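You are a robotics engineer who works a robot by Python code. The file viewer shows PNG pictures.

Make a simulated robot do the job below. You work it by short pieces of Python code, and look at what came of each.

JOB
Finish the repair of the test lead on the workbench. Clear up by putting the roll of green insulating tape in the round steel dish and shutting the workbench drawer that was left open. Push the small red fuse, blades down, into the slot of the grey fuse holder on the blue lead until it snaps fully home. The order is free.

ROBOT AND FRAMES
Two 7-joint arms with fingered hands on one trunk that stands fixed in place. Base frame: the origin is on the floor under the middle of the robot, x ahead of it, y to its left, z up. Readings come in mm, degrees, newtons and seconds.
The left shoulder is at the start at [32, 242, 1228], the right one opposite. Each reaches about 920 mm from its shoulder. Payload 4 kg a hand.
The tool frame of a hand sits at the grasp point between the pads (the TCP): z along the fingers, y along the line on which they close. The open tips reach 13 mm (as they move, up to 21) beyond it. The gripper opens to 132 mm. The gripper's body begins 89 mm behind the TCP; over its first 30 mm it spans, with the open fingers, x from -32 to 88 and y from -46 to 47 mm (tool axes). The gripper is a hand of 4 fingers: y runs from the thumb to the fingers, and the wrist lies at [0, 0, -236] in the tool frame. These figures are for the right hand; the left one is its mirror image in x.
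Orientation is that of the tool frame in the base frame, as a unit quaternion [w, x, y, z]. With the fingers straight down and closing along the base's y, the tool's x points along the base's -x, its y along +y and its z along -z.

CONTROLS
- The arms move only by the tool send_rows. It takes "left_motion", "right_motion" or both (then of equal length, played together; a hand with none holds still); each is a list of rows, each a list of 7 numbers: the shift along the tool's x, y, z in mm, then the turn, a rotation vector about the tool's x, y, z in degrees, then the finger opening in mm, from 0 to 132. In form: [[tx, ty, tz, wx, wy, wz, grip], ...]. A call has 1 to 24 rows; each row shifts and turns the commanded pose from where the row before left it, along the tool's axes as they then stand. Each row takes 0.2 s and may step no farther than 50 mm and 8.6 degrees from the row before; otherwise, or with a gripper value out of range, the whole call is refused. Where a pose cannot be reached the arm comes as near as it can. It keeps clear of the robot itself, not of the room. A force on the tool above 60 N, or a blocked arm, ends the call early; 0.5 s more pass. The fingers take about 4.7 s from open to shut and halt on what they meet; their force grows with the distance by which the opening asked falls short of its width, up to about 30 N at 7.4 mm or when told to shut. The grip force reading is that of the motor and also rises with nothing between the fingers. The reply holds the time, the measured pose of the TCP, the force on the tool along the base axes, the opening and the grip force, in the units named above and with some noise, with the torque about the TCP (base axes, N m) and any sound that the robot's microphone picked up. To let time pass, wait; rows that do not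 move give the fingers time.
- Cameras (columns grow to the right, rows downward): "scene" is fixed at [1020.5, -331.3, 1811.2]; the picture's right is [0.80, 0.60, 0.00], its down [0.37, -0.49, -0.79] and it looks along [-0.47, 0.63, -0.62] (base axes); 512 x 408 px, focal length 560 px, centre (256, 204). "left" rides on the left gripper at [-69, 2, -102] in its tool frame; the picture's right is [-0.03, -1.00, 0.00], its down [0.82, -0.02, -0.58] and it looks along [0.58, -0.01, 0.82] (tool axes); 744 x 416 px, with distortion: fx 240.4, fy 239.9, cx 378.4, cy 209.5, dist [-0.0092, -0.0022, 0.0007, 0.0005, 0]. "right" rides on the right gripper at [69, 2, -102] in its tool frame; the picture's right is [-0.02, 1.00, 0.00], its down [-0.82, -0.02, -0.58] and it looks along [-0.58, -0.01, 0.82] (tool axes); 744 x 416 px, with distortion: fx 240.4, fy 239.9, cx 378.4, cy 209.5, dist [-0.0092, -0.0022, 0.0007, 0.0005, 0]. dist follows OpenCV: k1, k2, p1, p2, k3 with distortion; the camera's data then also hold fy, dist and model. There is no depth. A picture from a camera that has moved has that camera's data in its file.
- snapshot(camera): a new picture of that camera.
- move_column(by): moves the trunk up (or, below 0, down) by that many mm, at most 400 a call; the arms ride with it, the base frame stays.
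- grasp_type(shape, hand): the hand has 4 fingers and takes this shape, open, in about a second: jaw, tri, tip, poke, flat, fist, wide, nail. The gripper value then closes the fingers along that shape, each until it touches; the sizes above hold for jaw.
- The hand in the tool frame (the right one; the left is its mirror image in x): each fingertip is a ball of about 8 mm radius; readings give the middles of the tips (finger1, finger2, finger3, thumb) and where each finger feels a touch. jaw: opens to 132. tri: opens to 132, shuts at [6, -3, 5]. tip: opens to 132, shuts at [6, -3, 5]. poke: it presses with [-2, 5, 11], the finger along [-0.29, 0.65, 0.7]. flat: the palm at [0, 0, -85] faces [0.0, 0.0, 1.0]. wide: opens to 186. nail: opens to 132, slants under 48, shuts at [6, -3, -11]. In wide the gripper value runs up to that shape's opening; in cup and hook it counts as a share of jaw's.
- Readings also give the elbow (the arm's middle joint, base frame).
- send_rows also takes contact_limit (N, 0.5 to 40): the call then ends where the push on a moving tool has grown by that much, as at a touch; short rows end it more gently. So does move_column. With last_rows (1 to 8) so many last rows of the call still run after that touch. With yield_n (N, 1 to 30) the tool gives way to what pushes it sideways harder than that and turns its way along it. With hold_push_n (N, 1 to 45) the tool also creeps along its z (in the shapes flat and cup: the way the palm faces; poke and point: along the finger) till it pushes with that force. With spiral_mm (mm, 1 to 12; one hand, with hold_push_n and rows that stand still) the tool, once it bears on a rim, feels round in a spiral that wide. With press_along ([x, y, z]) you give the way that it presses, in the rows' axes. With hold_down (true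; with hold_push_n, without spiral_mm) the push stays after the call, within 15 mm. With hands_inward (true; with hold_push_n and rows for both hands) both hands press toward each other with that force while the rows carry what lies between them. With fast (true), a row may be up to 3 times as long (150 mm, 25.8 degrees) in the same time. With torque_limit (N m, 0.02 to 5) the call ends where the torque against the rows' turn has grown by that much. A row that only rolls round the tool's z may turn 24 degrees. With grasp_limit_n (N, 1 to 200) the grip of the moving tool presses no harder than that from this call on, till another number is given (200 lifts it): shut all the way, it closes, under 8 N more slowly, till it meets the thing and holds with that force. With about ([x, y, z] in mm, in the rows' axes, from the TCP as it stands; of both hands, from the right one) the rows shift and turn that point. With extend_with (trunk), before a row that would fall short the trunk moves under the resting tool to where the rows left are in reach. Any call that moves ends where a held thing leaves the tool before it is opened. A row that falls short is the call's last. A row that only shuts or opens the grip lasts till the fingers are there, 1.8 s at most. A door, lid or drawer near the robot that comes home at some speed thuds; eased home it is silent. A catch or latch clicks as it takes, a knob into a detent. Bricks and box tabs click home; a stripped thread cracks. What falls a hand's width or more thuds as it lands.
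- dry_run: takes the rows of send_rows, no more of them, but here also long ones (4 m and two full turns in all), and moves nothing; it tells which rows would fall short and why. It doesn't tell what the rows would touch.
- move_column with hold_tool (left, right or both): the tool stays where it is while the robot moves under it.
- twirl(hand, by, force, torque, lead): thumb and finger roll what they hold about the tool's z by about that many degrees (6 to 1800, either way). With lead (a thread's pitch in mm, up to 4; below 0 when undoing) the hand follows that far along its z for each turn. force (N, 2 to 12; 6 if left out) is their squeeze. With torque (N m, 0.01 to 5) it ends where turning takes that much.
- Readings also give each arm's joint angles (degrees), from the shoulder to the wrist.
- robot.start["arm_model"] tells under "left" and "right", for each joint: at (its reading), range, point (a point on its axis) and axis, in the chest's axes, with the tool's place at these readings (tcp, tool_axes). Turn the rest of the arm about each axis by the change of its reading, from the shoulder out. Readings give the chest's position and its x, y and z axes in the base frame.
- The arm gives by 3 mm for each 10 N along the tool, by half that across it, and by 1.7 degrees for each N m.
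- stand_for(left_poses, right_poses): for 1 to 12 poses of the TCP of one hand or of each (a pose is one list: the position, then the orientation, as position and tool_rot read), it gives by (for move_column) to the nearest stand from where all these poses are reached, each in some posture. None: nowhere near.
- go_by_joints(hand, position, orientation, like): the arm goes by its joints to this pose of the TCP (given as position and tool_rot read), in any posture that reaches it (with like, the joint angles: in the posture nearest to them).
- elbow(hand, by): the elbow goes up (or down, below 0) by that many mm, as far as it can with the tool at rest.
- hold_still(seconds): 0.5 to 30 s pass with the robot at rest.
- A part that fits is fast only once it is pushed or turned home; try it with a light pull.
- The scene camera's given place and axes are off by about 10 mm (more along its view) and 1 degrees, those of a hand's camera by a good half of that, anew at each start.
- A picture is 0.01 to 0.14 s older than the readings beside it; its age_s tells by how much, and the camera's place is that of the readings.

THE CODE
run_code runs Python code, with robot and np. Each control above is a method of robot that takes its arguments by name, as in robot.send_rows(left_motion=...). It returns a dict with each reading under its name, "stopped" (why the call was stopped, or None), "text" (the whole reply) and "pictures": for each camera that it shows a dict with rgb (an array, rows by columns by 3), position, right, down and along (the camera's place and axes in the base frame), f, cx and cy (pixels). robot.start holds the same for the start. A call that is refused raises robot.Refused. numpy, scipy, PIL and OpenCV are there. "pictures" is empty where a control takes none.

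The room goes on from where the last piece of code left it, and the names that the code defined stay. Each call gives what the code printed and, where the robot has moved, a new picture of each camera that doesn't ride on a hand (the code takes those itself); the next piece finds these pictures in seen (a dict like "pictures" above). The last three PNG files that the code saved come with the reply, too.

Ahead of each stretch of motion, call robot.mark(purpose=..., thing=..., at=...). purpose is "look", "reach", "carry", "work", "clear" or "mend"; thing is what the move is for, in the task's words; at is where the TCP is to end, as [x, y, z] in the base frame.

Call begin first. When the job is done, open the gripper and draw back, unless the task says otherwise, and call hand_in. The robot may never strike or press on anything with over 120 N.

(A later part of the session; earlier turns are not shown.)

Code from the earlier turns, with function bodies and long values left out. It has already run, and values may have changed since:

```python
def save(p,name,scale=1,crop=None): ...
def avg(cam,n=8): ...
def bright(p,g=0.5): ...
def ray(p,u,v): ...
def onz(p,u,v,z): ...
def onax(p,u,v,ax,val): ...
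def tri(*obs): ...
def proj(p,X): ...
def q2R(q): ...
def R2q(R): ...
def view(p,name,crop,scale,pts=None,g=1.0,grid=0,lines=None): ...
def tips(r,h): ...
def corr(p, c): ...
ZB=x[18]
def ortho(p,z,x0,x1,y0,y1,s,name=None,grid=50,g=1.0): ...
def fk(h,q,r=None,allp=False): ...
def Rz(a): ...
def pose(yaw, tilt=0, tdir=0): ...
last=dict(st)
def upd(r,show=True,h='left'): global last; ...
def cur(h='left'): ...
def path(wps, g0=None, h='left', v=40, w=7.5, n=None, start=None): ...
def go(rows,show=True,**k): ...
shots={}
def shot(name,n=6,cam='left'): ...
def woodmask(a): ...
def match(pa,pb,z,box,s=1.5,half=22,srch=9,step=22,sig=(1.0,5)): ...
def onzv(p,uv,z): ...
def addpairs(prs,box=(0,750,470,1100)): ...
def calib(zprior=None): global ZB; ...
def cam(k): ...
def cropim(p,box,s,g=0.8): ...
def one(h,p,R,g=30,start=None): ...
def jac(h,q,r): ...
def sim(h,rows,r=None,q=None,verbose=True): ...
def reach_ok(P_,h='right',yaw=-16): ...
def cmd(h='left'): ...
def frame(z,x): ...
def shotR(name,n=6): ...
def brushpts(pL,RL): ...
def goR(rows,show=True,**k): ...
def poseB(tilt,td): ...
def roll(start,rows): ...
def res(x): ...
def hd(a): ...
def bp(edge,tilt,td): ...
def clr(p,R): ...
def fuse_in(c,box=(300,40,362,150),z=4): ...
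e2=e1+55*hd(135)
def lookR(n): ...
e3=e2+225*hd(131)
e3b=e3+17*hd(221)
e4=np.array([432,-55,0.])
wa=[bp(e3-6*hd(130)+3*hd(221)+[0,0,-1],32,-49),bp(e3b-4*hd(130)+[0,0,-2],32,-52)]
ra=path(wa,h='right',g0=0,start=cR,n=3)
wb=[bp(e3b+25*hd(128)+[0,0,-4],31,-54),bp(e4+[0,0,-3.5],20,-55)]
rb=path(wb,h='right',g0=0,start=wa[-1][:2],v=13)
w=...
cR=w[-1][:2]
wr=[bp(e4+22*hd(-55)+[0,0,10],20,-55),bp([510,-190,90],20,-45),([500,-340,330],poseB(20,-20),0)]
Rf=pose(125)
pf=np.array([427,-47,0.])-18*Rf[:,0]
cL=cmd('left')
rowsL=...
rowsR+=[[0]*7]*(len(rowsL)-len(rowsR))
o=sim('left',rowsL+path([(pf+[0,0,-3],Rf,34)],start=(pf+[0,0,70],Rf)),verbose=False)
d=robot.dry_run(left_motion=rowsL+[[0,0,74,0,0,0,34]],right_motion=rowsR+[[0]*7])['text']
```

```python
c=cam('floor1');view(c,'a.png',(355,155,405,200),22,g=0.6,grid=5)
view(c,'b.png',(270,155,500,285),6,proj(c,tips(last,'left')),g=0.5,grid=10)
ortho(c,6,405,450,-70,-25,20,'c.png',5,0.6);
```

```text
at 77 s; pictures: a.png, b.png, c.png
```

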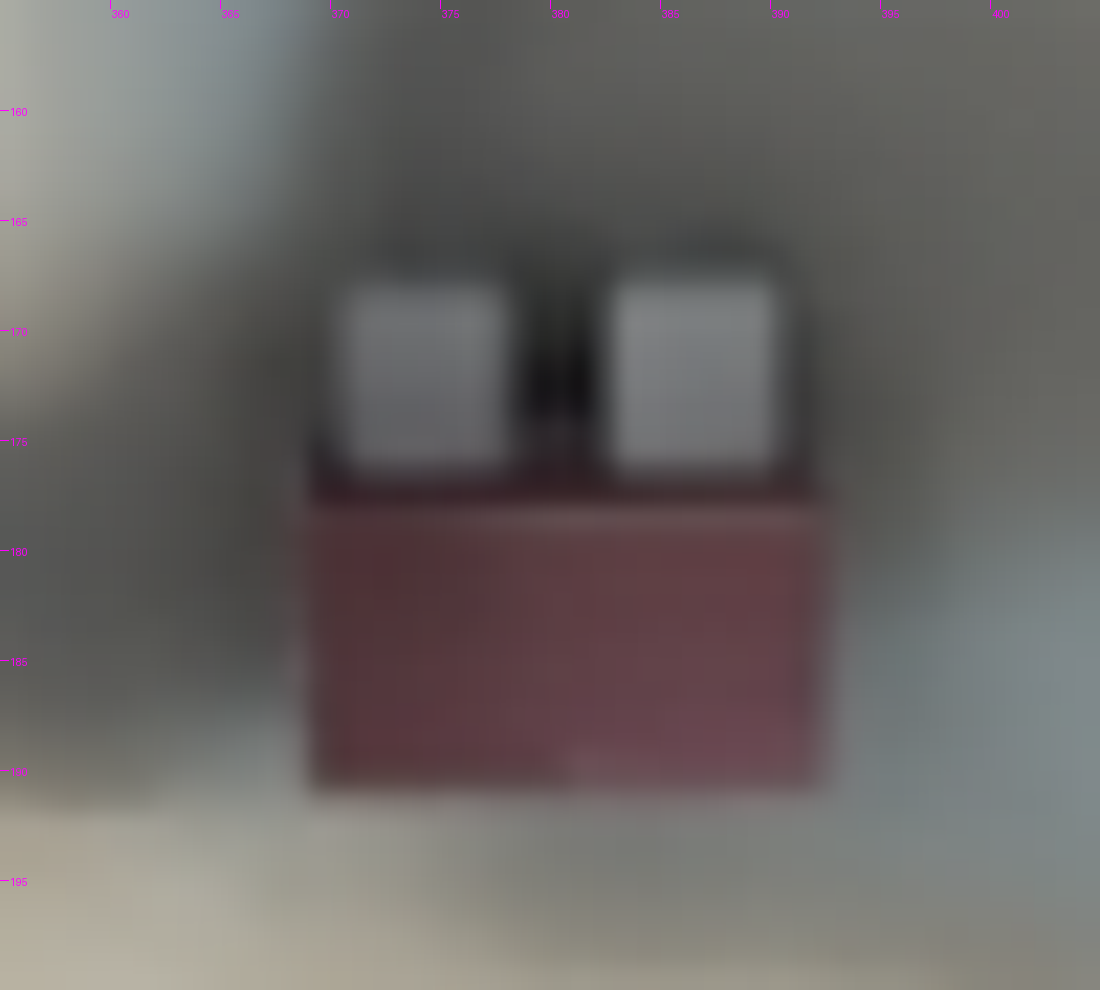

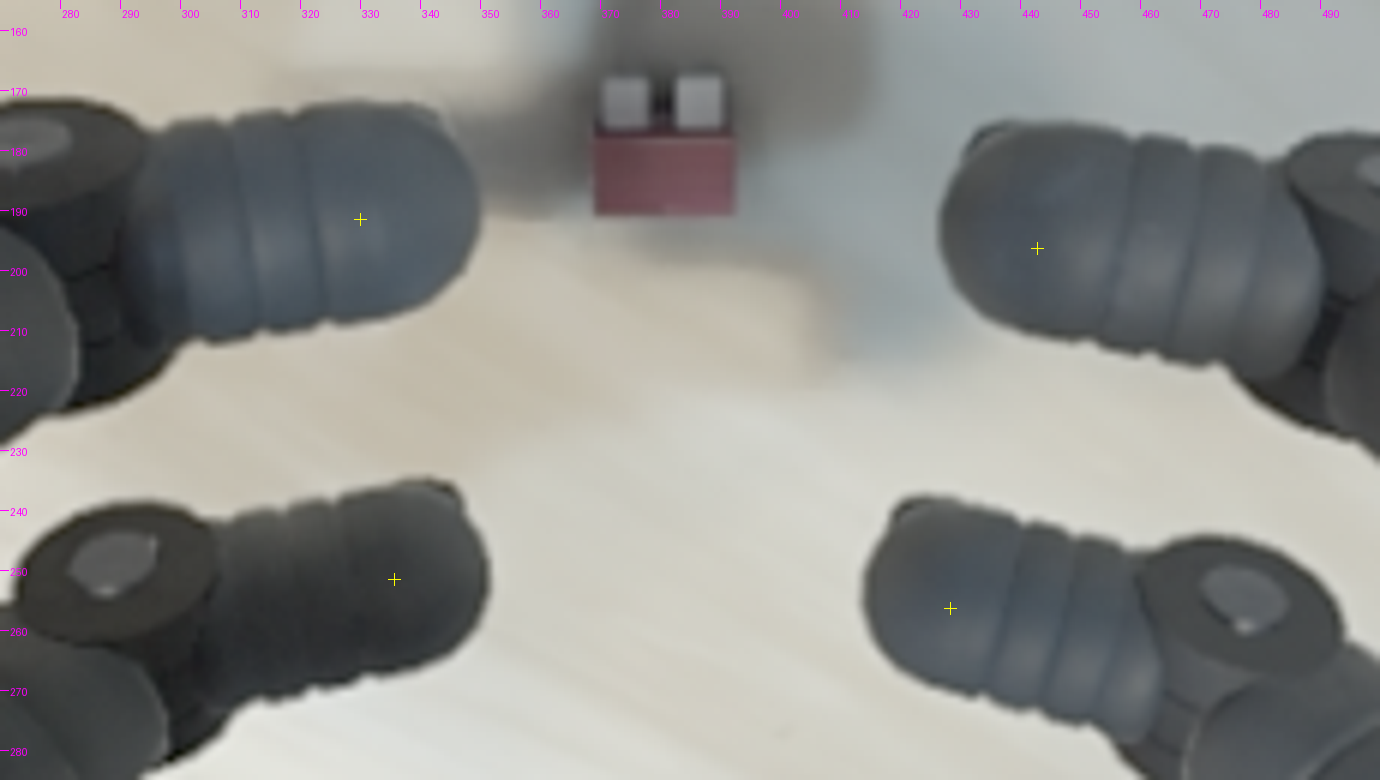

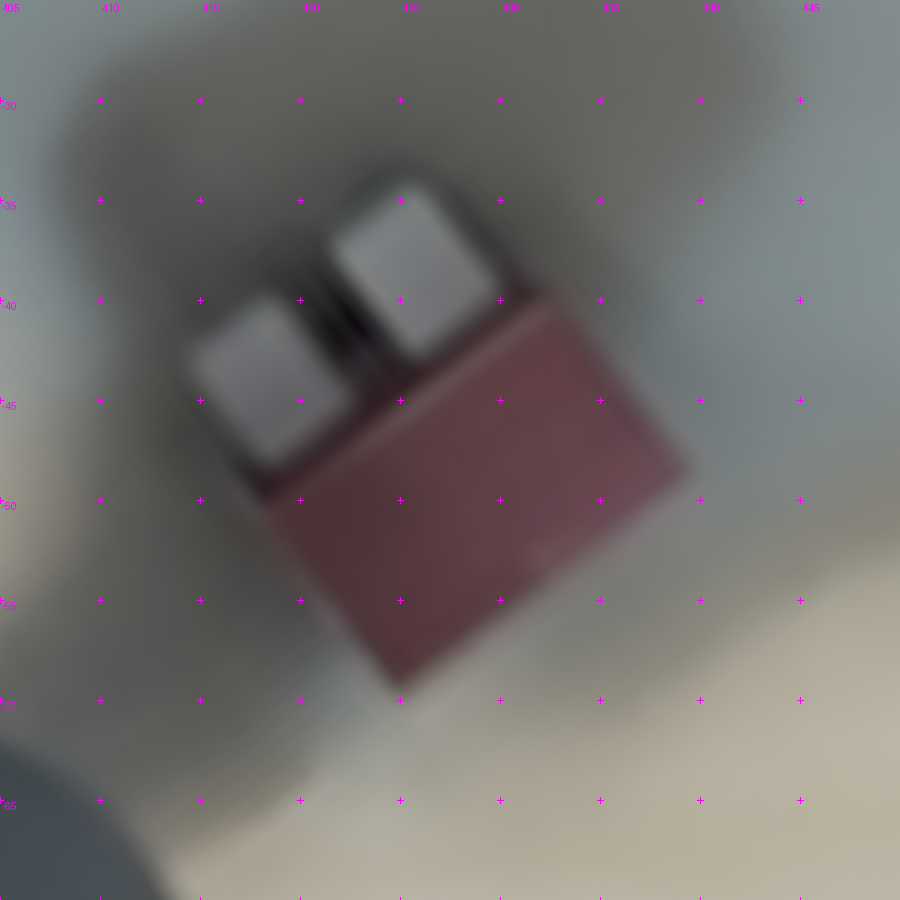

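```python
cL0=(pf+[0,0,70],Rf)
Rf=pose(126.8);pf=np.array([428.6,-49.5,0.])-18.3*Rf[:,0]+0.6*Rf[:,1]
robot.mark(purpose='reach',thing='small red fuse',at=pf.tolist())
go(path([(pf+[0,0,4],Rf,29)],g0=34,start=cL0,v=18))
c=shot('floor2',8);view(c,'a.png',(320,200,440,290),11,g=0.5,grid=10)
```

```text
stopped: None
t: 78.9
left_position: [415.5, -33.1, 2.0]
left_tool_rot: [0.0, 0.893, -0.45, -0.003]
left_wrist_force: [0.1, 1.0, -0.2]
left_torque: [-0.04, 0.02, 0.02]
left_grip_width: 28.2
left_finger_force: 0.0
left_shape: nail
left_fingertips: [[-18.2, 22.7, -10.8], [18.3, 23.3, -10.4], [17.8, -22.1, -10.8], [-18.5, -22.3, -11.3]]
left_joint angles: [58.3, -4.5, -90.2, 42.3, -146.2, 52.2, 104.3]
left_elbow: [309.0, 183.1, 462.1]
left joints allow a turn about the tool's z of: [290.0, -80.0]
trunk travel left (down, up): [-14.0, 742.0]
chest position: [140.7, -0.2, 787.1]
chest axes: [[0.8432, 0.0001, -0.5375], [0.0, 1.0, 0.0001], [0.5375, -0.0001, 0.8432]]
at 79 s; pictures: scene, a.png
```

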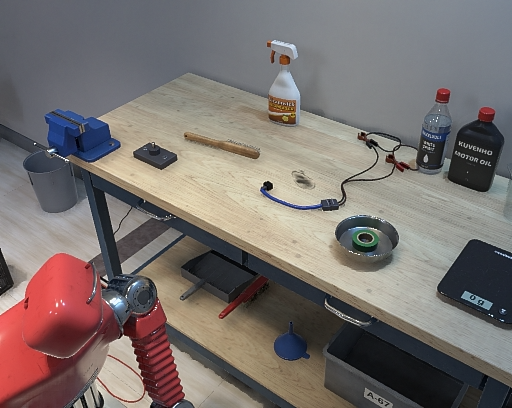

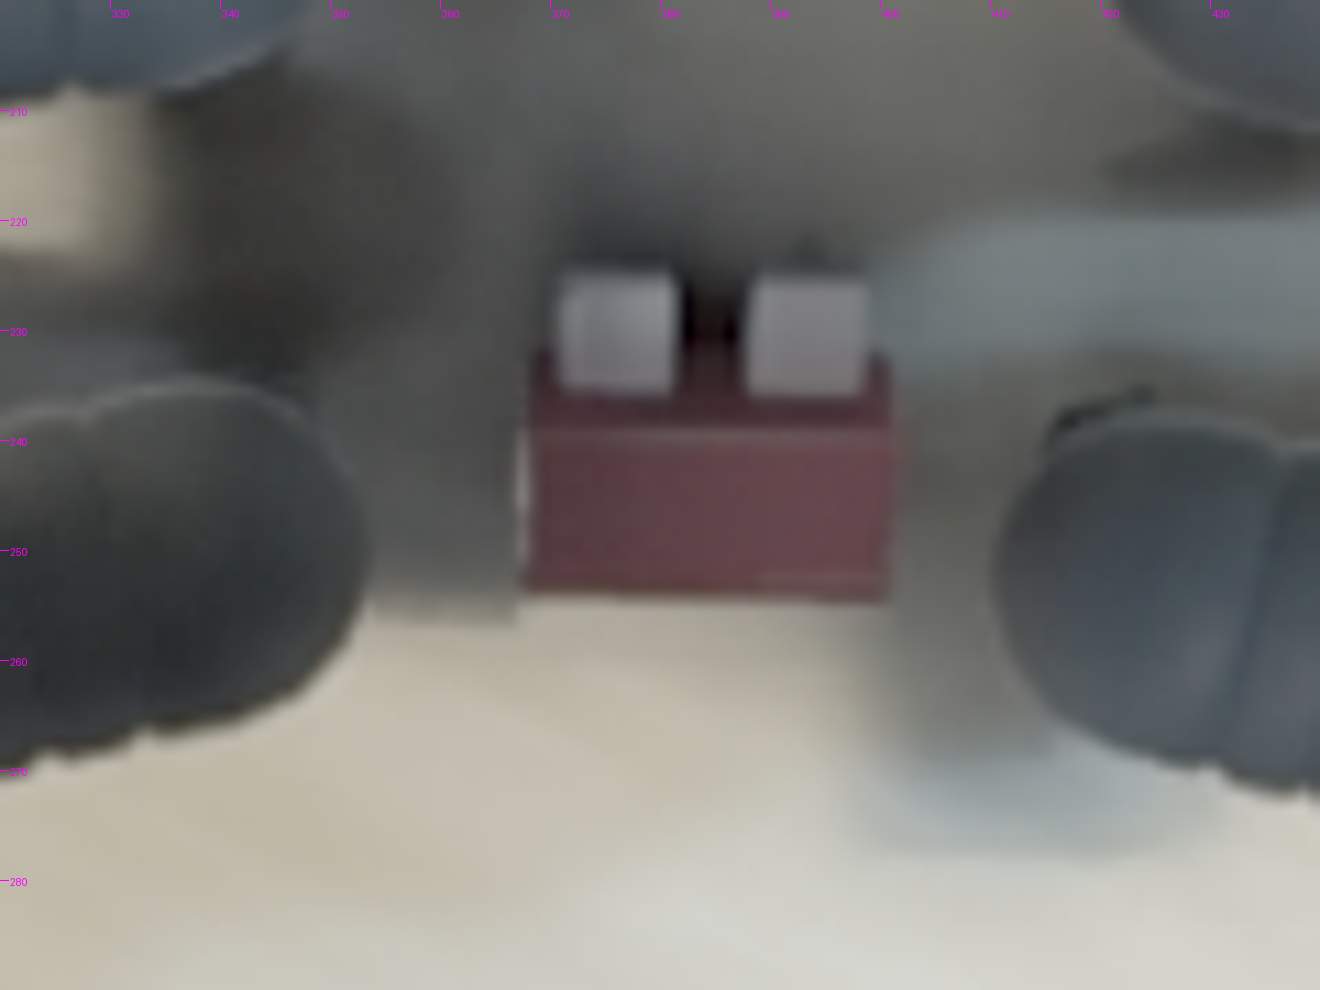

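```python
c=cam('floor2');p,R=cur()
X,e=tri((cam('floor1'),380.6,184.5),(c,384.3,246.7));print(X,e)
for z in (4,6): print(z,R.T@(onz(c,384.3,246.7,z)-p),np.linalg.norm(onz(c,367.2,246.4,z)-onz(c,401.5,247,z)))
t=R.T@(onz(c,384.3,246.7,5.5)-p);dx=float(np.clip(t[0]-17.6,-3,3));dy=-1.3
r=go([[dx,dy,0,0,0,0,29],[0,0,0,0,0,0,29],[0,0,0,0,0,0,29],[0,0,0,0,0,0,29]],hold_push_n=3)
r=go([[0,0,0,0,0,0,0]]*3,hold_push_n=3,grasp_limit_n=5)
c=shot('floor3',8);view(c,'a.png',(320,160,440,290),9,g=0.5,grid=10)
```

```text
[427.8 -48.1   8.9] [0.3, 0.3]
4 [24.1 -1.6 -2.1] 19.278449938698163
6 [22.1 -1.5 -4.1] 18.886590341657676
stopped: None
t: 79.9
left_position: [417.2, -34.9, -0.8]
left_tool_rot: [0.0, 0.893, -0.45, -0.002]
left_wrist_force: [0.4, 0.2, 0.2]
left_mean force: [0.28, -0.31, 0.06]
left_torque: [0.01, -0.01, 0.0]
left_grip_width: 28.2
left_finger_force: 0.0
left_shape: nail
left_fingertips: [[-18.2, 22.7, -10.8], [18.3, 23.3, -10.4], [17.8, -22.1, -10.8], [-18.5, -22.3, -11.3]]
left_joint angles: [58.3, -6.0, -89.9, 39.2, -145.5, 50.9, 103.0]
left_elbow: [311.0, 174.8, 461.2]
left joints allow a turn about the tool's z of: [290.0, -80.0]
trunk travel left (down, up): [-14.0, 742.0]
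chest position: [140.7, -0.2, 787.1]
chest axes: [[0.8432, 0.0001, -0.5375], [0.0, 1.0, 0.0001], [0.5375, -0.0001, 0.8432]]
stopped: None
t: 85.8
left_position: [418.5, -34.8, -1.4]
left_tool_rot: [0.0, 0.893, -0.449, -0.001]
left_wrist_force: [-1.0, 1.0, 3.0]
left_mean force: [-0.89, 0.44, 3.46]
left_torque: [-0.06, -0.03, 0.0]
left_grip_width: 5.9
left_finger_force: 3.0
left_shape: nail
left_fingertips: [[-18.0, 5.1, -11.3], [17.5, 15.7, -11.3], [18.2, -15.2, -10.2], [-18.1, -8.0, -11.0]]
left_touch: [-, [17.7, 9.3, -8.8], [19.9, -9.2, -9.1], -]
left_joint angles: [58.3, -6.3, -89.9, 38.5, -145.4, 50.4, 102.7]
left_elbow: [311.4, 172.9, 462.3]
left joints allow a turn about the tool's z of: [290.0, -80.0]
trunk travel left (down, up): [-14.0, 742.0]
chest position: [140.6, -0.1, 787.2]
chest axes: [[0.8434, 0.0, -0.5374], [0.0, 1.0, 0.0001], [0.5374, 0.0, 0.8434]]
at 86 s; pictures: scene, a.png
```

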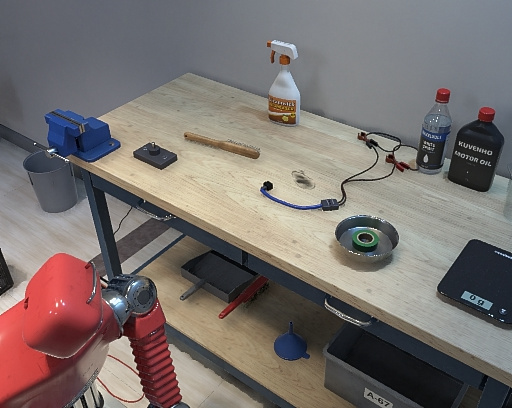

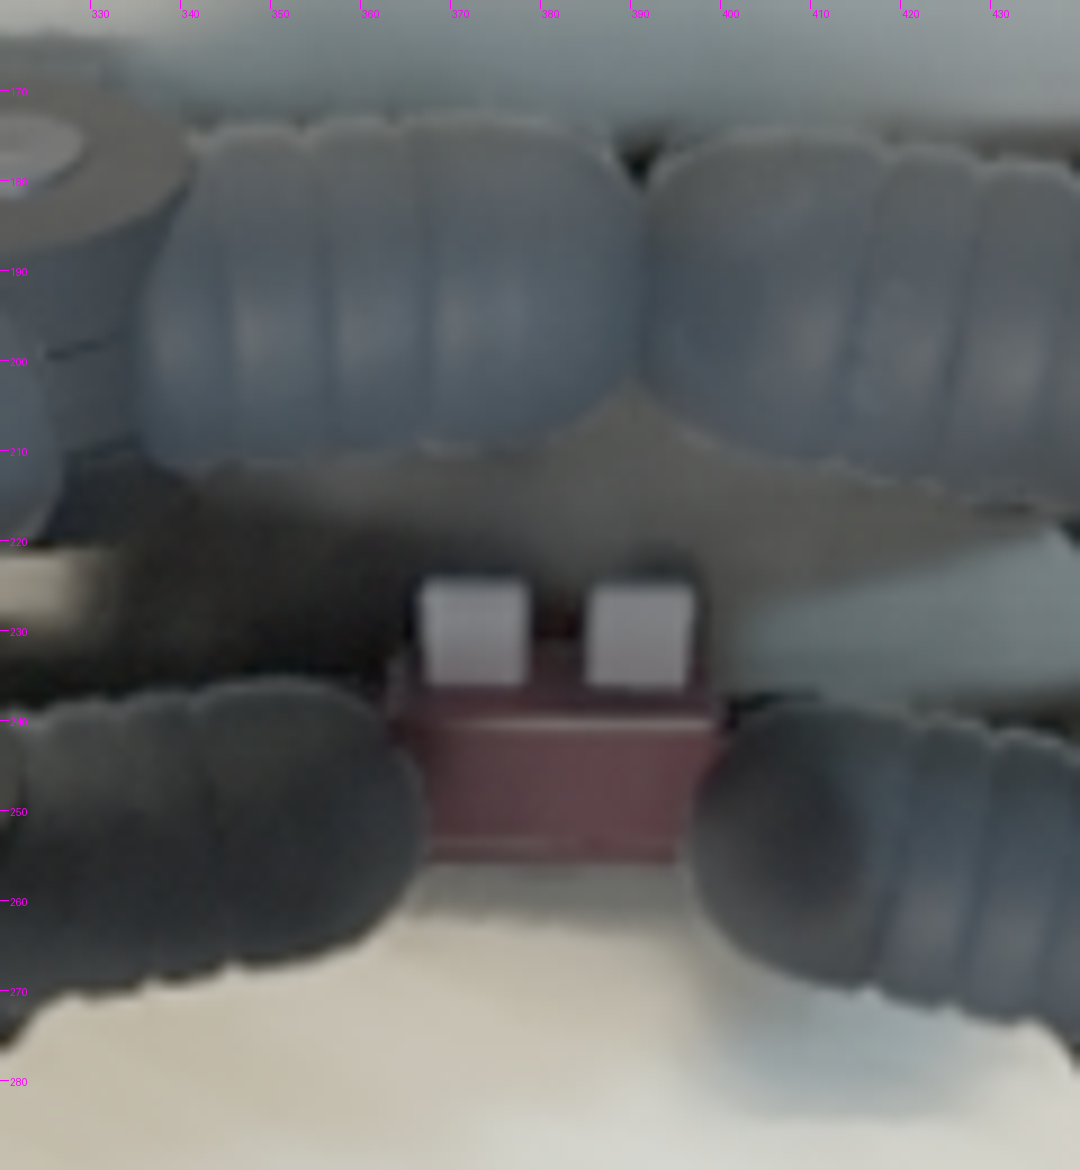

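```python
robot.mark(purpose='carry',thing='small red fuse',at=[400,570,900])
r=go([[0,0,-5,0,0,0,0]]+[[0,0,-8,0,0,0,0]]*3,grasp_limit_n=7)
c=shot('floor4',8);view(c,'a.png',(320,160,440,290),9,g=0.5,grid=10)
```

```text
stopped: None
t: 87.1
left_position: [417.5, -34.7, 27.2]
left_tool_rot: [0.0, 0.893, -0.449, -0.002]
left_wrist_force: [-0.7, 0.4, -0.6]
left_torque: [0.03, 0.02, 0.02]
left_grip_width: 5.4
left_finger_force: 2.4
left_shape: nail
left_fingertips: [[-18.0, 5.1, -11.3], [17.5, 15.7, -11.3], [18.2, -15.2, -10.2], [-18.1, -8.0, -11.0]]
left_touch: [-, [18.0, 9.8, -3.8], [18.8, -9.2, -4.1], -]
left_joint angles: [59.5, -0.9, -90.0, 51.8, -147.2, 57.5, 107.4]
left_elbow: [315.0, 206.5, 465.2]
left joints allow a turn about the tool's z of: [300.0, -70.0]
trunk travel left (down, up): [-14.0, 742.0]
chest position: [140.7, -0.1, 787.1]
chest axes: [[0.8432, 0.0, -0.5376], [0.0, 1.0, 0.0001], [0.5376, -0.0001, 0.8432]]
at 87 s; pictures: scene, a.png
```

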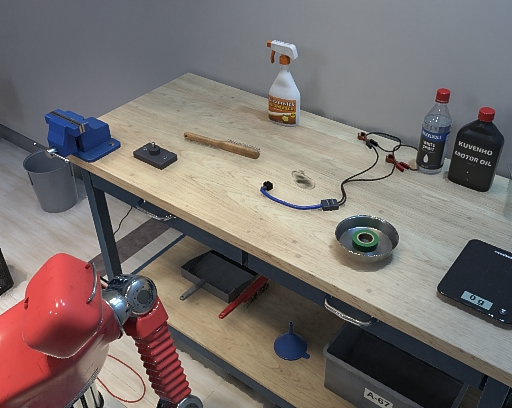

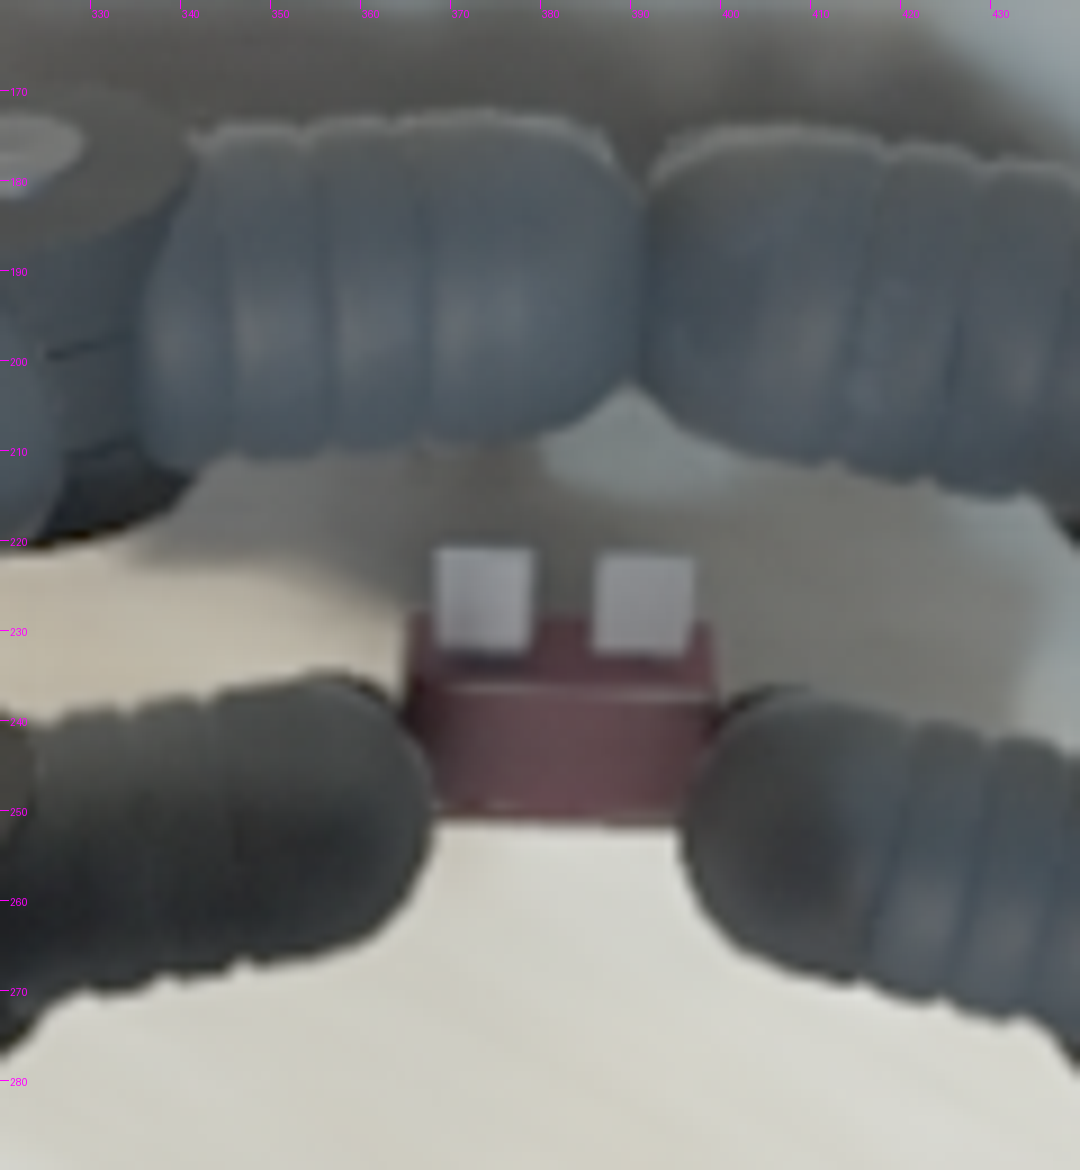

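```python
def fshift(a,b,box=(360,215,404,256)):
    A=np.asarray(a['rgb']);B=np.asarray(b['rgb'])
    f=lambda I:np.clip((I[...,0]-I[...,1])/(I.sum(2)+10),0.03,0.12)[box[1]:box[3],box[0]:box[2]]-0.03
    o=[]
    for I in (A,B):
        m=f(I);yy,xx=np.mgrid[:m.shape[0],:m.shape[1]];o.append(np.array([(m*xx).sum(),(m*yy).sum()])/m.sum()+box[:2])
    return o
r=go([[0,0,-3,0,0,0,0]]*8)
c=shot('floor5',8);view(c,'a.png',(320,160,440,290),9,g=0.5,grid=10);print(fshift(shots['floor4'],c))
```

```text
stopped: None
t: 89.5
left_position: [418.2, -35.3, 52.3]
left_tool_rot: [0.0, 0.893, -0.449, -0.002]
left_wrist_force: [0.4, -0.2, -0.1]
left_torque: [0.01, -0.01, 0.01]
left_grip_width: 5.4
left_finger_force: 2.9
left_shape: nail
left_fingertips: [[-18.0, 5.1, -11.3], [17.5, 15.7, -11.3], [18.2, -15.2, -10.2], [-18.1, -8.0, -11.0]]
left_touch: [-, [18.1, 9.6, -4.1], [18.5, -8.6, -4.0], -]
left_joint angles: [60.6, 2.2, -89.7, 60.4, -147.7, 62.6, 109.9]
left_elbow: [320.9, 227.4, 463.5]
left joints allow a turn about the tool's z of: [310.0, -70.0]
trunk travel left (down, up): [-14.0, 742.0]
chest position: [140.7, -0.2, 787.2]
chest axes: [[0.8433, 0.0, -0.5375], [0.0, 1.0, 0.0001], [0.5375, -0.0001, 0.8433]]
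[array([382.3, 240.5]), array([382.4, 241. ])]
at 89 s; pictures: scene, a.png
```

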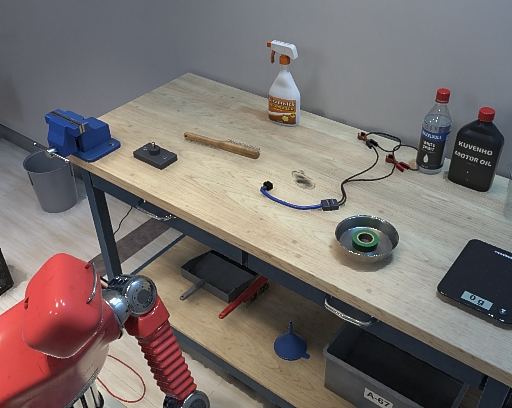

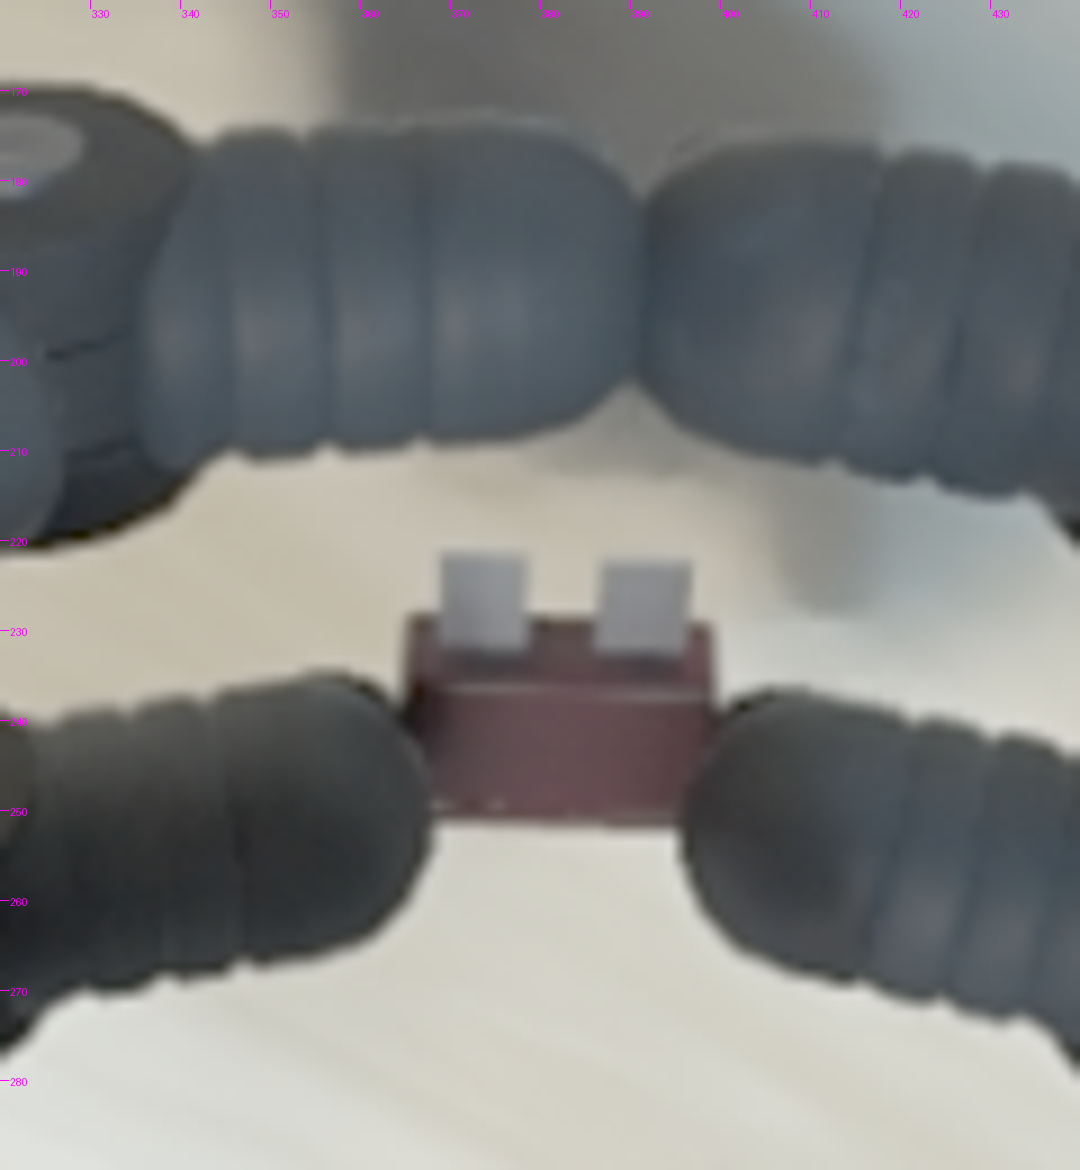

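```python
cL=cmd('left')
rows=path([([500,20,230],pose(118,5,-70),0),([595,85,425],pose(105,8,-75),0)],g0=0,start=cL,v=28)
d=robot.dry_run(left_motion=rows)['text'];print(len(rows),d)
if 'every row is in reach' in d:
    robot.mark(purpose='carry',thing='small red fuse',at=[463,593,900])
    r=go(rows)
    if 'left_touch' in r and not r['stopped'] and r['left_elbow'][1]<420:
        r=upd(robot.move_column(by=360),False);print(r['text'])
    c=shot('up1',6);view(c,'a.png',(320,160,440,290),9,g=0.5,grid=10);print(fshift(shots['floor5'],c))
```

```text
16 every row is in reach
left fingertips at the last pose, as now bent (base frame): [[585.0, 102.0, 434.0], [585.0, 65.0, 439.0], [614.0, 73.0, 439.0], [598.0, 106.0, 434.0]]
stopped: None
t: 93.2
left_position: [595.4, 84.2, 424.8]
left_tool_rot: [0.043, 0.79, -0.609, 0.054]
left_wrist_force: [-0.2, -0.5, -0.3]
left_torque: [0.03, 0.0, 0.03]
left_grip_width: 5.2
left_finger_force: 3.1
left_shape: nail
left_fingertips: [[-18.5, 4.9, -11.5], [17.5, 15.7, -11.3], [18.2, -15.2, -10.2], [-17.6, -9.4, -11.0]]
left_touch: [-, [18.0, 10.1, -3.8], [17.7, -8.8, -3.9], -]
left_joint angles: [93.1, 32.0, -72.0, 105.0, -112.5, 89.6, 82.4]
left_elbow: [438.2, 403.9, 630.3]
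left joints allow a turn about the tool's z of: [260.0, -100.0]
trunk travel left (down, up): [-14.0, 742.0]
chest position: [140.8, -0.2, 787.2]
chest axes: [[0.8432, 0.0, -0.5375], [0.0, 1.0, 0.0001], [0.5375, -0.0001, 0.8432]]
t: 98.2
left_position: [595.8, 85.5, 783.5]
left_tool_rot: [0.041, 0.79, -0.609, 0.057]
left_wrist_force: [0.0, -0.1, 0.3]
left_torque: [0.01, 0.01, -0.02]
left_grip_width: 5.2
left_finger_force: 2.5
left_shape: nail
left_fingertips: [[-18.5, 4.9, -11.5], [17.5, 15.7, -11.3], [18.2, -15.2, -10.2], [-17.6, -9.4, -11.0]]
left_touch: [-, [18.0, 9.4, -4.2], [18.1, -8.8, -3.5], -]
left_joint angles: [72.2, 22.8, -73.7, 77.2, -109.2, 84.3, 65.7]
left_elbow: [358.5, 351.6, 1024.7]
right_position: [497.2, -338.8, 689.9]
right_tool_rot: [0.143, 0.807, 0.564, 0.1]
right_wrist_force: [0.6, 0.2, 0.6]
right_torque: [-0.03, 0.01, -0.03]
right_grip_width: 9.1
right_finger_force: 27.9
right_shape: tri
right_fingertips: [[18.3, 12.2, 3.9], [-18.3, 5.9, 3.1], [-18.1, -5.4, 2.9], [17.2, -11.4, 3.8]]
right_touch: [[18.5, 8.6, 4.2], -, -, [17.6, -7.4, 4.5]]
right_joint angles: [12.9, 28.4, -12.2, 108.5, 18.0, -92.1, 37.9]
right_elbow: [117.0, -406.0, 838.7]
trunk travel left (down, up): [-374.0, 382.0]
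chest position: [24.7, -0.3, 1147.5]
chest axes: [[0.9956, 0.0, -0.0932], [0.0, 1.0, 0.0], [0.0932, 0.0, 0.9956]]
[array([382.4, 241. ]), array([382.2, 241.3])]
at 98 s; pictures: scene, a.png
```

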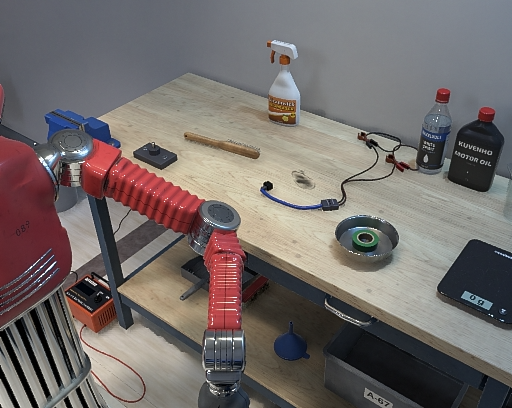

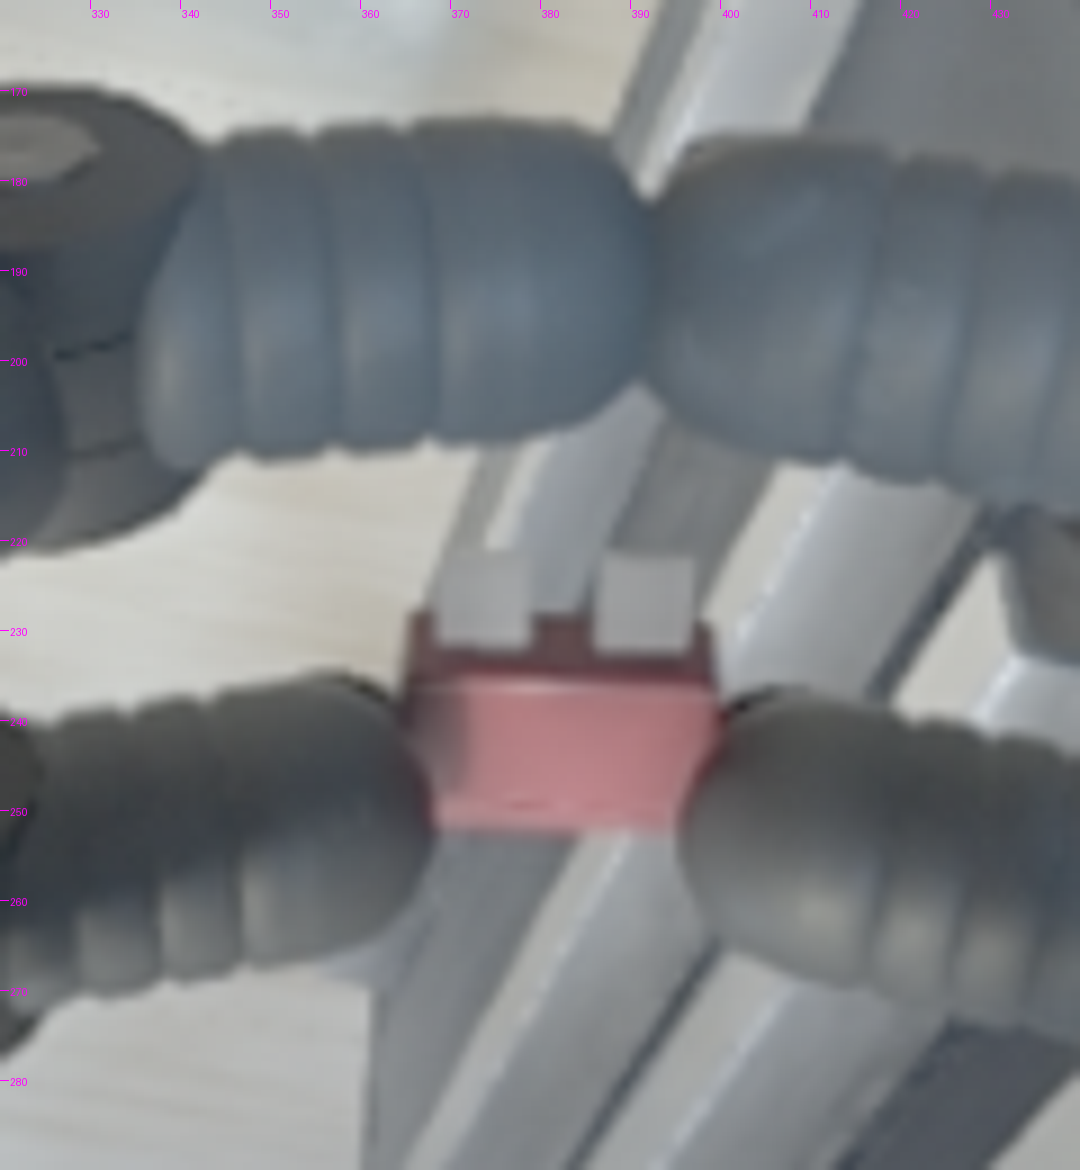

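```python
ad,idh,tg=cam('above_dish'),cam('in_dish'),cam('tape_grip')
for nm,a,b in [('slot1',(896/6,30+488/6),(354/9,50+601/9)),('slot2',(976/6,30+521/6),(527/9,50+682/9)),('rib1 NW',(808/6,30+404/6),(112/9,50+420/9)),('rib1 SE',(1028/6,30+503/6),(610/9,50+641/9)),('rib2 NW',(798/6,30+517/6),(123/9,50+668/9)),('rib2 SE',(1014/6,30+612/6),(606/9,50+873/9)),('cornerE',(1083/6,30+407/6),(724/9,50+432/9))]:
    print(nm,tri((ad,*a),(idh,*b)))
print('rib1 SE',tri((ad,1028/6,30+503/6),(idh,610/9,50+641/9),(tg,1276/2,577/2)))
cL=cmd('left')
FG=np.array([18,0,-4.])
for phi,loc in ((95,[465,575]),(105,[465,575])):
    Rl=pose(phi);pl_=np.array([*loc,ZB+5])-Rl@FG
    rows=path([([580,170,900],pose(102,4,-75),0),([520,390,975],Rl,0),(pl_+[0,-25,60],Rl,0),(pl_+[0,0,10],Rl,0)],g0=0,start=cL,v=33)
    Rk=pose(phi,75,phi);pk=np.array([*loc,ZB+7])-Rk@FG
    r2=path([(pk,Rk,30)],start=(pl_+[0,0,10],Rl))
    Ri=pose(218,15,38);pi_=np.array([446,703,ZB+50])-Ri@FG
    r3=path([(pk+[0,10,60],pose(phi+5,55,phi),0),(pi_+[0,-20,40],pose(170,20,60),0),(pi_,Ri,0)],start=(pk,Rk))
    o=sim('left',rows+r2+r3,verbose=False);print(len(rows),o[len(rows)-1],o[len(rows+r2)-1],o[-1],max(a[2] for a in o))
    print(robot.dry_run(left_motion=rows+one('left',pk,Rk,start=(pl_+[0,0,10],Rl))+one('left',pi_,Ri,start=(pk,Rk)))['text'])
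```

```text
slot1 (array([441.7, 710.2, 913.8]), [0.1, 0.1])
slot2 (array([449.8, 703.3, 915. ]), [0.3, 0.3])
rib1 NW (array([441.6, 720.4, 918.2]), [0.1, 0.1])
rib1 SE (array([459.5, 702.7, 917.6]), [0.2, 0.2])
rib2 NW (array([432.7, 709.9, 919.4]), [0.0, 0.0])
rib2 SE (array([450.9, 692.2, 919. ]), [0.1, 0.1])
cornerE (array([469.7, 710.6, 913.4]), [0.2, 0.2])
rib1 SE (array([461.3, 702.3, 919.2]), [0.4, 0.3, 0.3])
20 (array([ 75.8,  79.4, -66.4,  84.2, -94.1,  93.7,   8.8]), array([ 135.4,  584.4, 1127.8]), np.float64(9.749390613777703e-09)) (array([ 109.1,   53.2, -137.2,  100.6, -133.1,  114.8,   54. ]), array([ 271.2,  512.7, 1179.7]), np.float64(2.146722408031019e-08)) (array([ 128. ,   92.3, -117.5,   87.1,  -99.7,   82.2,  123.1]), array([  62.6,  596.5, 1142.3]), np.float64(8.557914144488479e-10)) 1.3866633052896586e-06
every row is in reach
left fingertips at the last pose, as now bent (base frame): [[419.0, 677.0, 946.0], [453.0, 690.0, 956.0], [435.0, 714.0, 956.0], [411.0, 688.0, 946.0]]
20 (array([ 75.3,  79.9, -66.1,  85. , -93.9,  93.6,  19.1]), array([ 132.3,  585.3, 1128.3]), np.float64(9.566665129367952e-09)) (array([ 109.4,   47.5, -139.8,   91.7, -121.4,  114.8,   57.5]), array([ 295.3,  489.5, 1186.2]), np.float64(1.3536936043659395e-08)) (array([ 132.3,   92.4, -121.6,   87.1,  -99.9,   82.5,  123.1]), array([  62.7,  596.4, 1141.2]), np.float64(9.96296483422724e-10)) 8.591155109828979e-07
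every row is in reach
left fingertips at the last pose, as now bent (base frame): [[419.0, 678.0, 947.0], [453.0, 691.0, 956.0], [435.0, 714.0, 956.0], [411.0, 688.0, 947.0]]
at 98 s; pictures: scene
```

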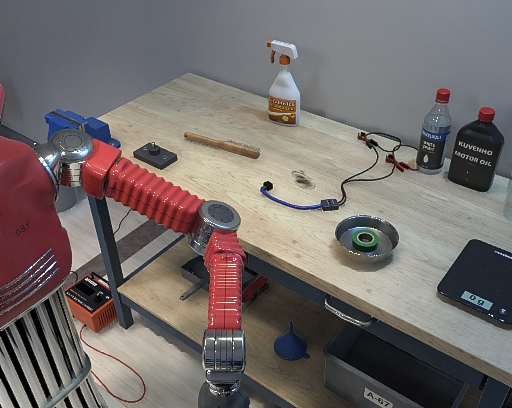

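```python
phi=88;loc=[462,542]
Rl=pose(phi);pl_=np.array([*loc,ZB+4])-Rl@FG
rows=path([([580,170,900],pose(100,4,-75),0),([520,380,965],Rl,0),(pl_+[0,-25,52],Rl,0),(pl_+[0,0,7],Rl,0)],g0=0,start=cL,v=30)
Rk=pose(phi,78,phi);pk=np.array([*loc,ZB+7])-Rk@FG
Ri=pose(225.5,12,45.5);pi_=np.array([446,706,ZB+50])-Ri@FG
d=robot.dry_run(left_motion=rows+one('left',pk,Rk,start=(pl_+[0,0,7],Rl))+one('left',pi_,Ri,start=(pk,Rk)))['text'];print(len(rows),d)
if 'every row is in reach' in d:
    robot.mark(purpose='carry',thing='small red fuse',at=pl_.tolist())
    r=go(rows)
    r=go([[0,0,1,0,0,0,0]]*12,contact_limit=2)
    c=shot('lay1',8);view(c,'a.png',(320,160,440,290),9,g=0.6,grid=10);print(fshift(shots['floor5'],c))
```

```text
21 every row is in reach
left fingertips at the last pose, as now bent (base frame): [[423.0, 677.0, 948.0], [455.0, 695.0, 956.0], [434.0, 716.0, 956.0], [413.0, 686.0, 948.0]]
stopped: None
t: 103.5
left_position: [461.3, 559.2, 905.3]
left_tool_rot: [0.0, -0.696, 0.718, 0.001]
left_wrist_force: [0.1, -0.1, 0.1]
left_torque: [0.03, 0.0, 0.03]
left_grip_width: 5.0
left_finger_force: 3.4
left_shape: nail
left_fingertips: [[-18.5, 4.9, -11.5], [17.5, 15.7, -11.3], [18.2, -15.2, -10.2], [-17.6, -9.4, -11.0]]
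left_touch: [-, [18.3, 9.5, -3.2], [18.0, -8.4, -4.3], -]
left_joint angles: [72.9, 79.3, -64.0, 90.1, -94.1, 94.0, 7.9]
left_elbow: [137.5, 584.6, 1122.2]
left joints allow a turn about the tool's z of: [180.0, -160.0]
trunk travel left (down, up): [-374.0, 382.0]
chest position: [24.3, -0.3, 1147.5]
chest axes: [[0.9957, 0.0, -0.0929], [0.0, 1.0, 0.0], [0.0929, 0.0, 0.9957]]
stopped: stopped in row 7 (left hand): the force on the tool changed by as much as was asked; the commanded pose now lies on the row's line, as far along as the tool got
t: 105.5
left_position: [462.5, 560.1, 901.5]
left_tool_rot: [-0.001, -0.695, 0.719, 0.001]
left_wrist_force: [-0.4, 0.2, 1.3]
left_torque: [-0.06, 0.0, 0.02]
left_grip_width: 5.5
left_finger_force: 2.7
left_shape: nail
left_fingertips: [[-18.5, 4.9, -11.5], [17.5, 15.7, -11.3], [18.2, -15.2, -10.2], [-17.6, -9.4, -11.0]]
left_touch: [-, [19.0, 10.0, -4.5], [18.3, -8.3, -4.1], -]
left_joint angles: [72.4, 79.1, -64.1, 89.9, -94.2, 93.5, 7.8]
left_elbow: [134.6, 584.5, 1123.6]
left joints allow a turn about the tool's z of: [180.0, -160.0]
trunk travel left (down, up): [-374.0, 382.0]
chest position: [24.3, -0.4, 1147.5]
chest axes: [[0.9957, 0.0, -0.0929], [0.0, 1.0, 0.0001], [0.0929, -0.0001, 0.9957]]
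stopped in row 7 (left hand): the force on the tool changed by as much as was asked; the commanded pose now lies on the row's line, as far along as the tool got
[array([382.4, 241. ]), array([382.2, 240.2])]
at 106 s; pictures: scene, a.png
```

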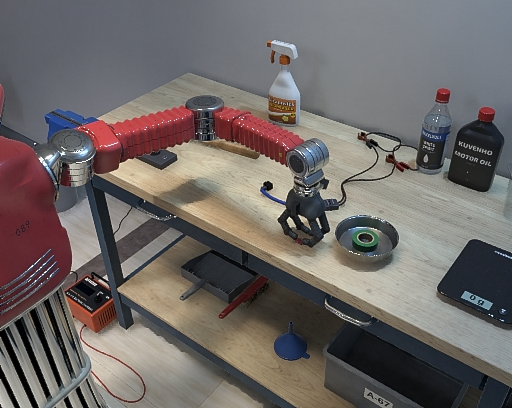

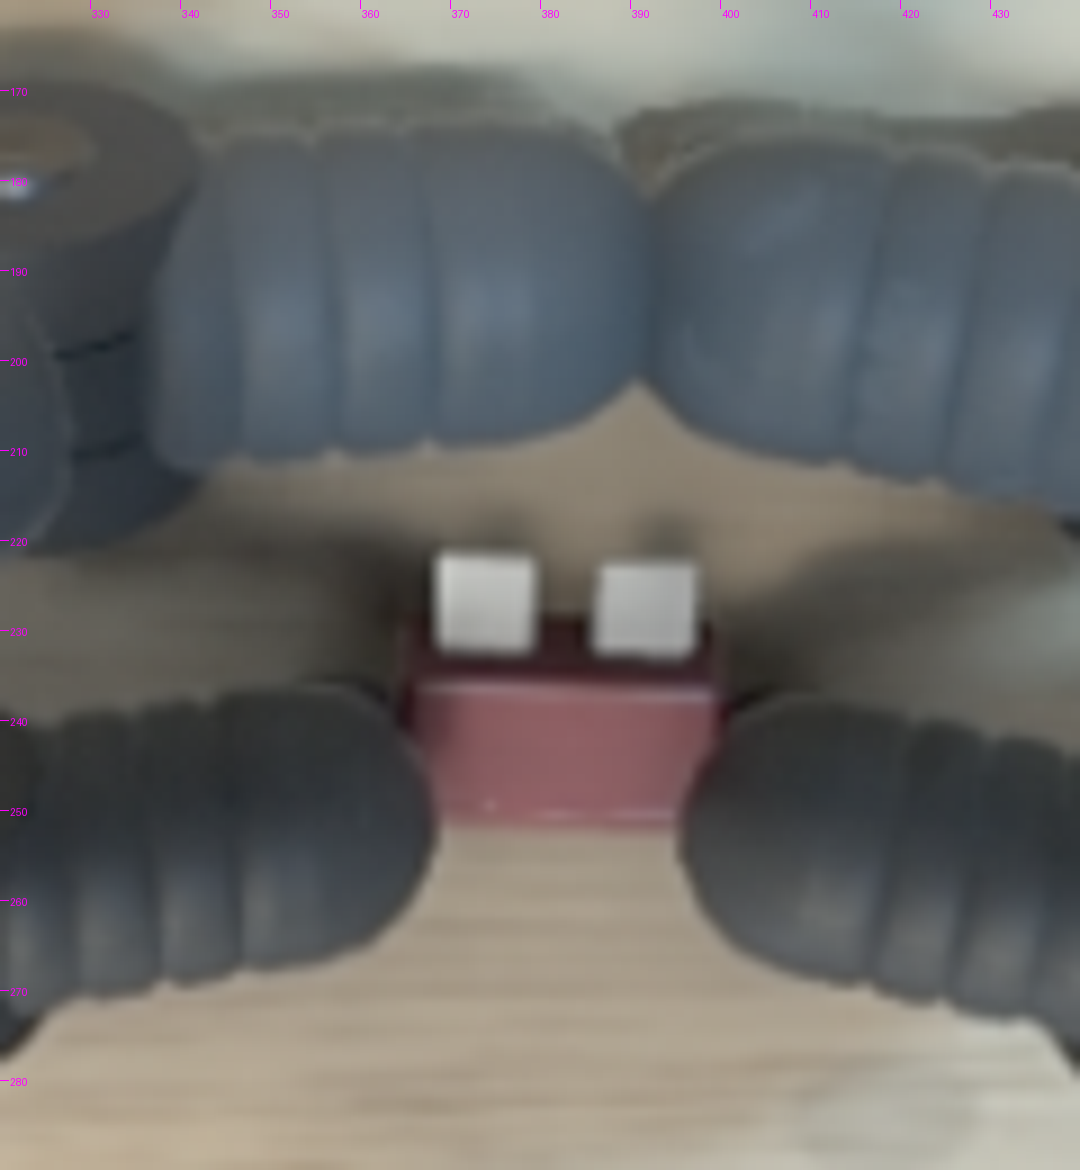

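```python
r=go([[0,0,0,0,0,0,28]],False)
c=shot('lay2',8);view(c,'b.png',(320,190,440,290),9,g=0.6,grid=10)
p,R=cur();Fb=p+R@[18.5,0,-3];print(Fb,r.get('left_touch'))
BC=np.array([18,0,-11.]);cL=cmd('left')
b0=cL[0]+cL[1]@BC;b1=np.array([*(Fb-10*hd(phi))[:2],901+8+5])
wps=[]
for a in np.linspace(0,78,7)[1:]:
    Rr_=pose(phi,a,phi);b=b0+(b1-b0)*a/78+[0,0,6*np.sin(np.pi*a/78)];wps.append((b-Rr_@BC,Rr_,28))
rows=path(wps,g0=28,start=cL,w=6)
d=robot.dry_run(left_motion=rows)['text'];print(len(rows),d)
if 'every row is in reach' in d:
    robot.mark(purpose='reach',thing='small red fuse',at=(wps[-1][0]-[0,0,5]).tolist())
    go(rows)
    c=shot('re1',8);view(c,'a.png',(320,160,440,290),9,g=0.6,grid=10);view(c,'c.png',(0,0,744,416),2,g=0.7)
```

```text
[462.  541.7 904.1] None
14 every row is in reach
left fingertips at the last pose, as now bent (base frame): [[440.0, 540.0, 949.0], [440.0, 533.0, 914.0], [484.0, 531.0, 914.0], [484.0, 538.0, 949.0]]
stopped: None
t: 110.2
left_position: [462.0, 546.8, 929.2]
left_tool_rot: [0.453, -0.54, 0.56, 0.435]
left_wrist_force: [0.1, -1.0, 0.3]
left_torque: [0.03, 0.0, -0.01]
left_grip_width: 28.3
left_finger_force: 0.1
left_shape: nail
left_fingertips: [[-18.0, 22.3, -10.9], [18.6, 22.1, -10.8], [18.4, -22.6, -10.6], [-18.3, -21.9, -10.8]]
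left_joint angles: [113.1, 47.7, -145.0, 108.1, -131.5, 115.2, 60.5]
left_elbow: [288.7, 491.5, 1202.4]
left joints allow a turn about the tool's z of: [230.0, -110.0]
trunk travel left (down, up): [-374.0, 382.0]
chest position: [24.0, 0.6, 1149.8]
chest axes: [[0.9959, -0.0001, -0.0908], [0.0001, 1.0, -0.0001], [0.0908, 0.0001, 0.9959]]
at 110 s; pictures: scene, b.png, a.png, c.png
```

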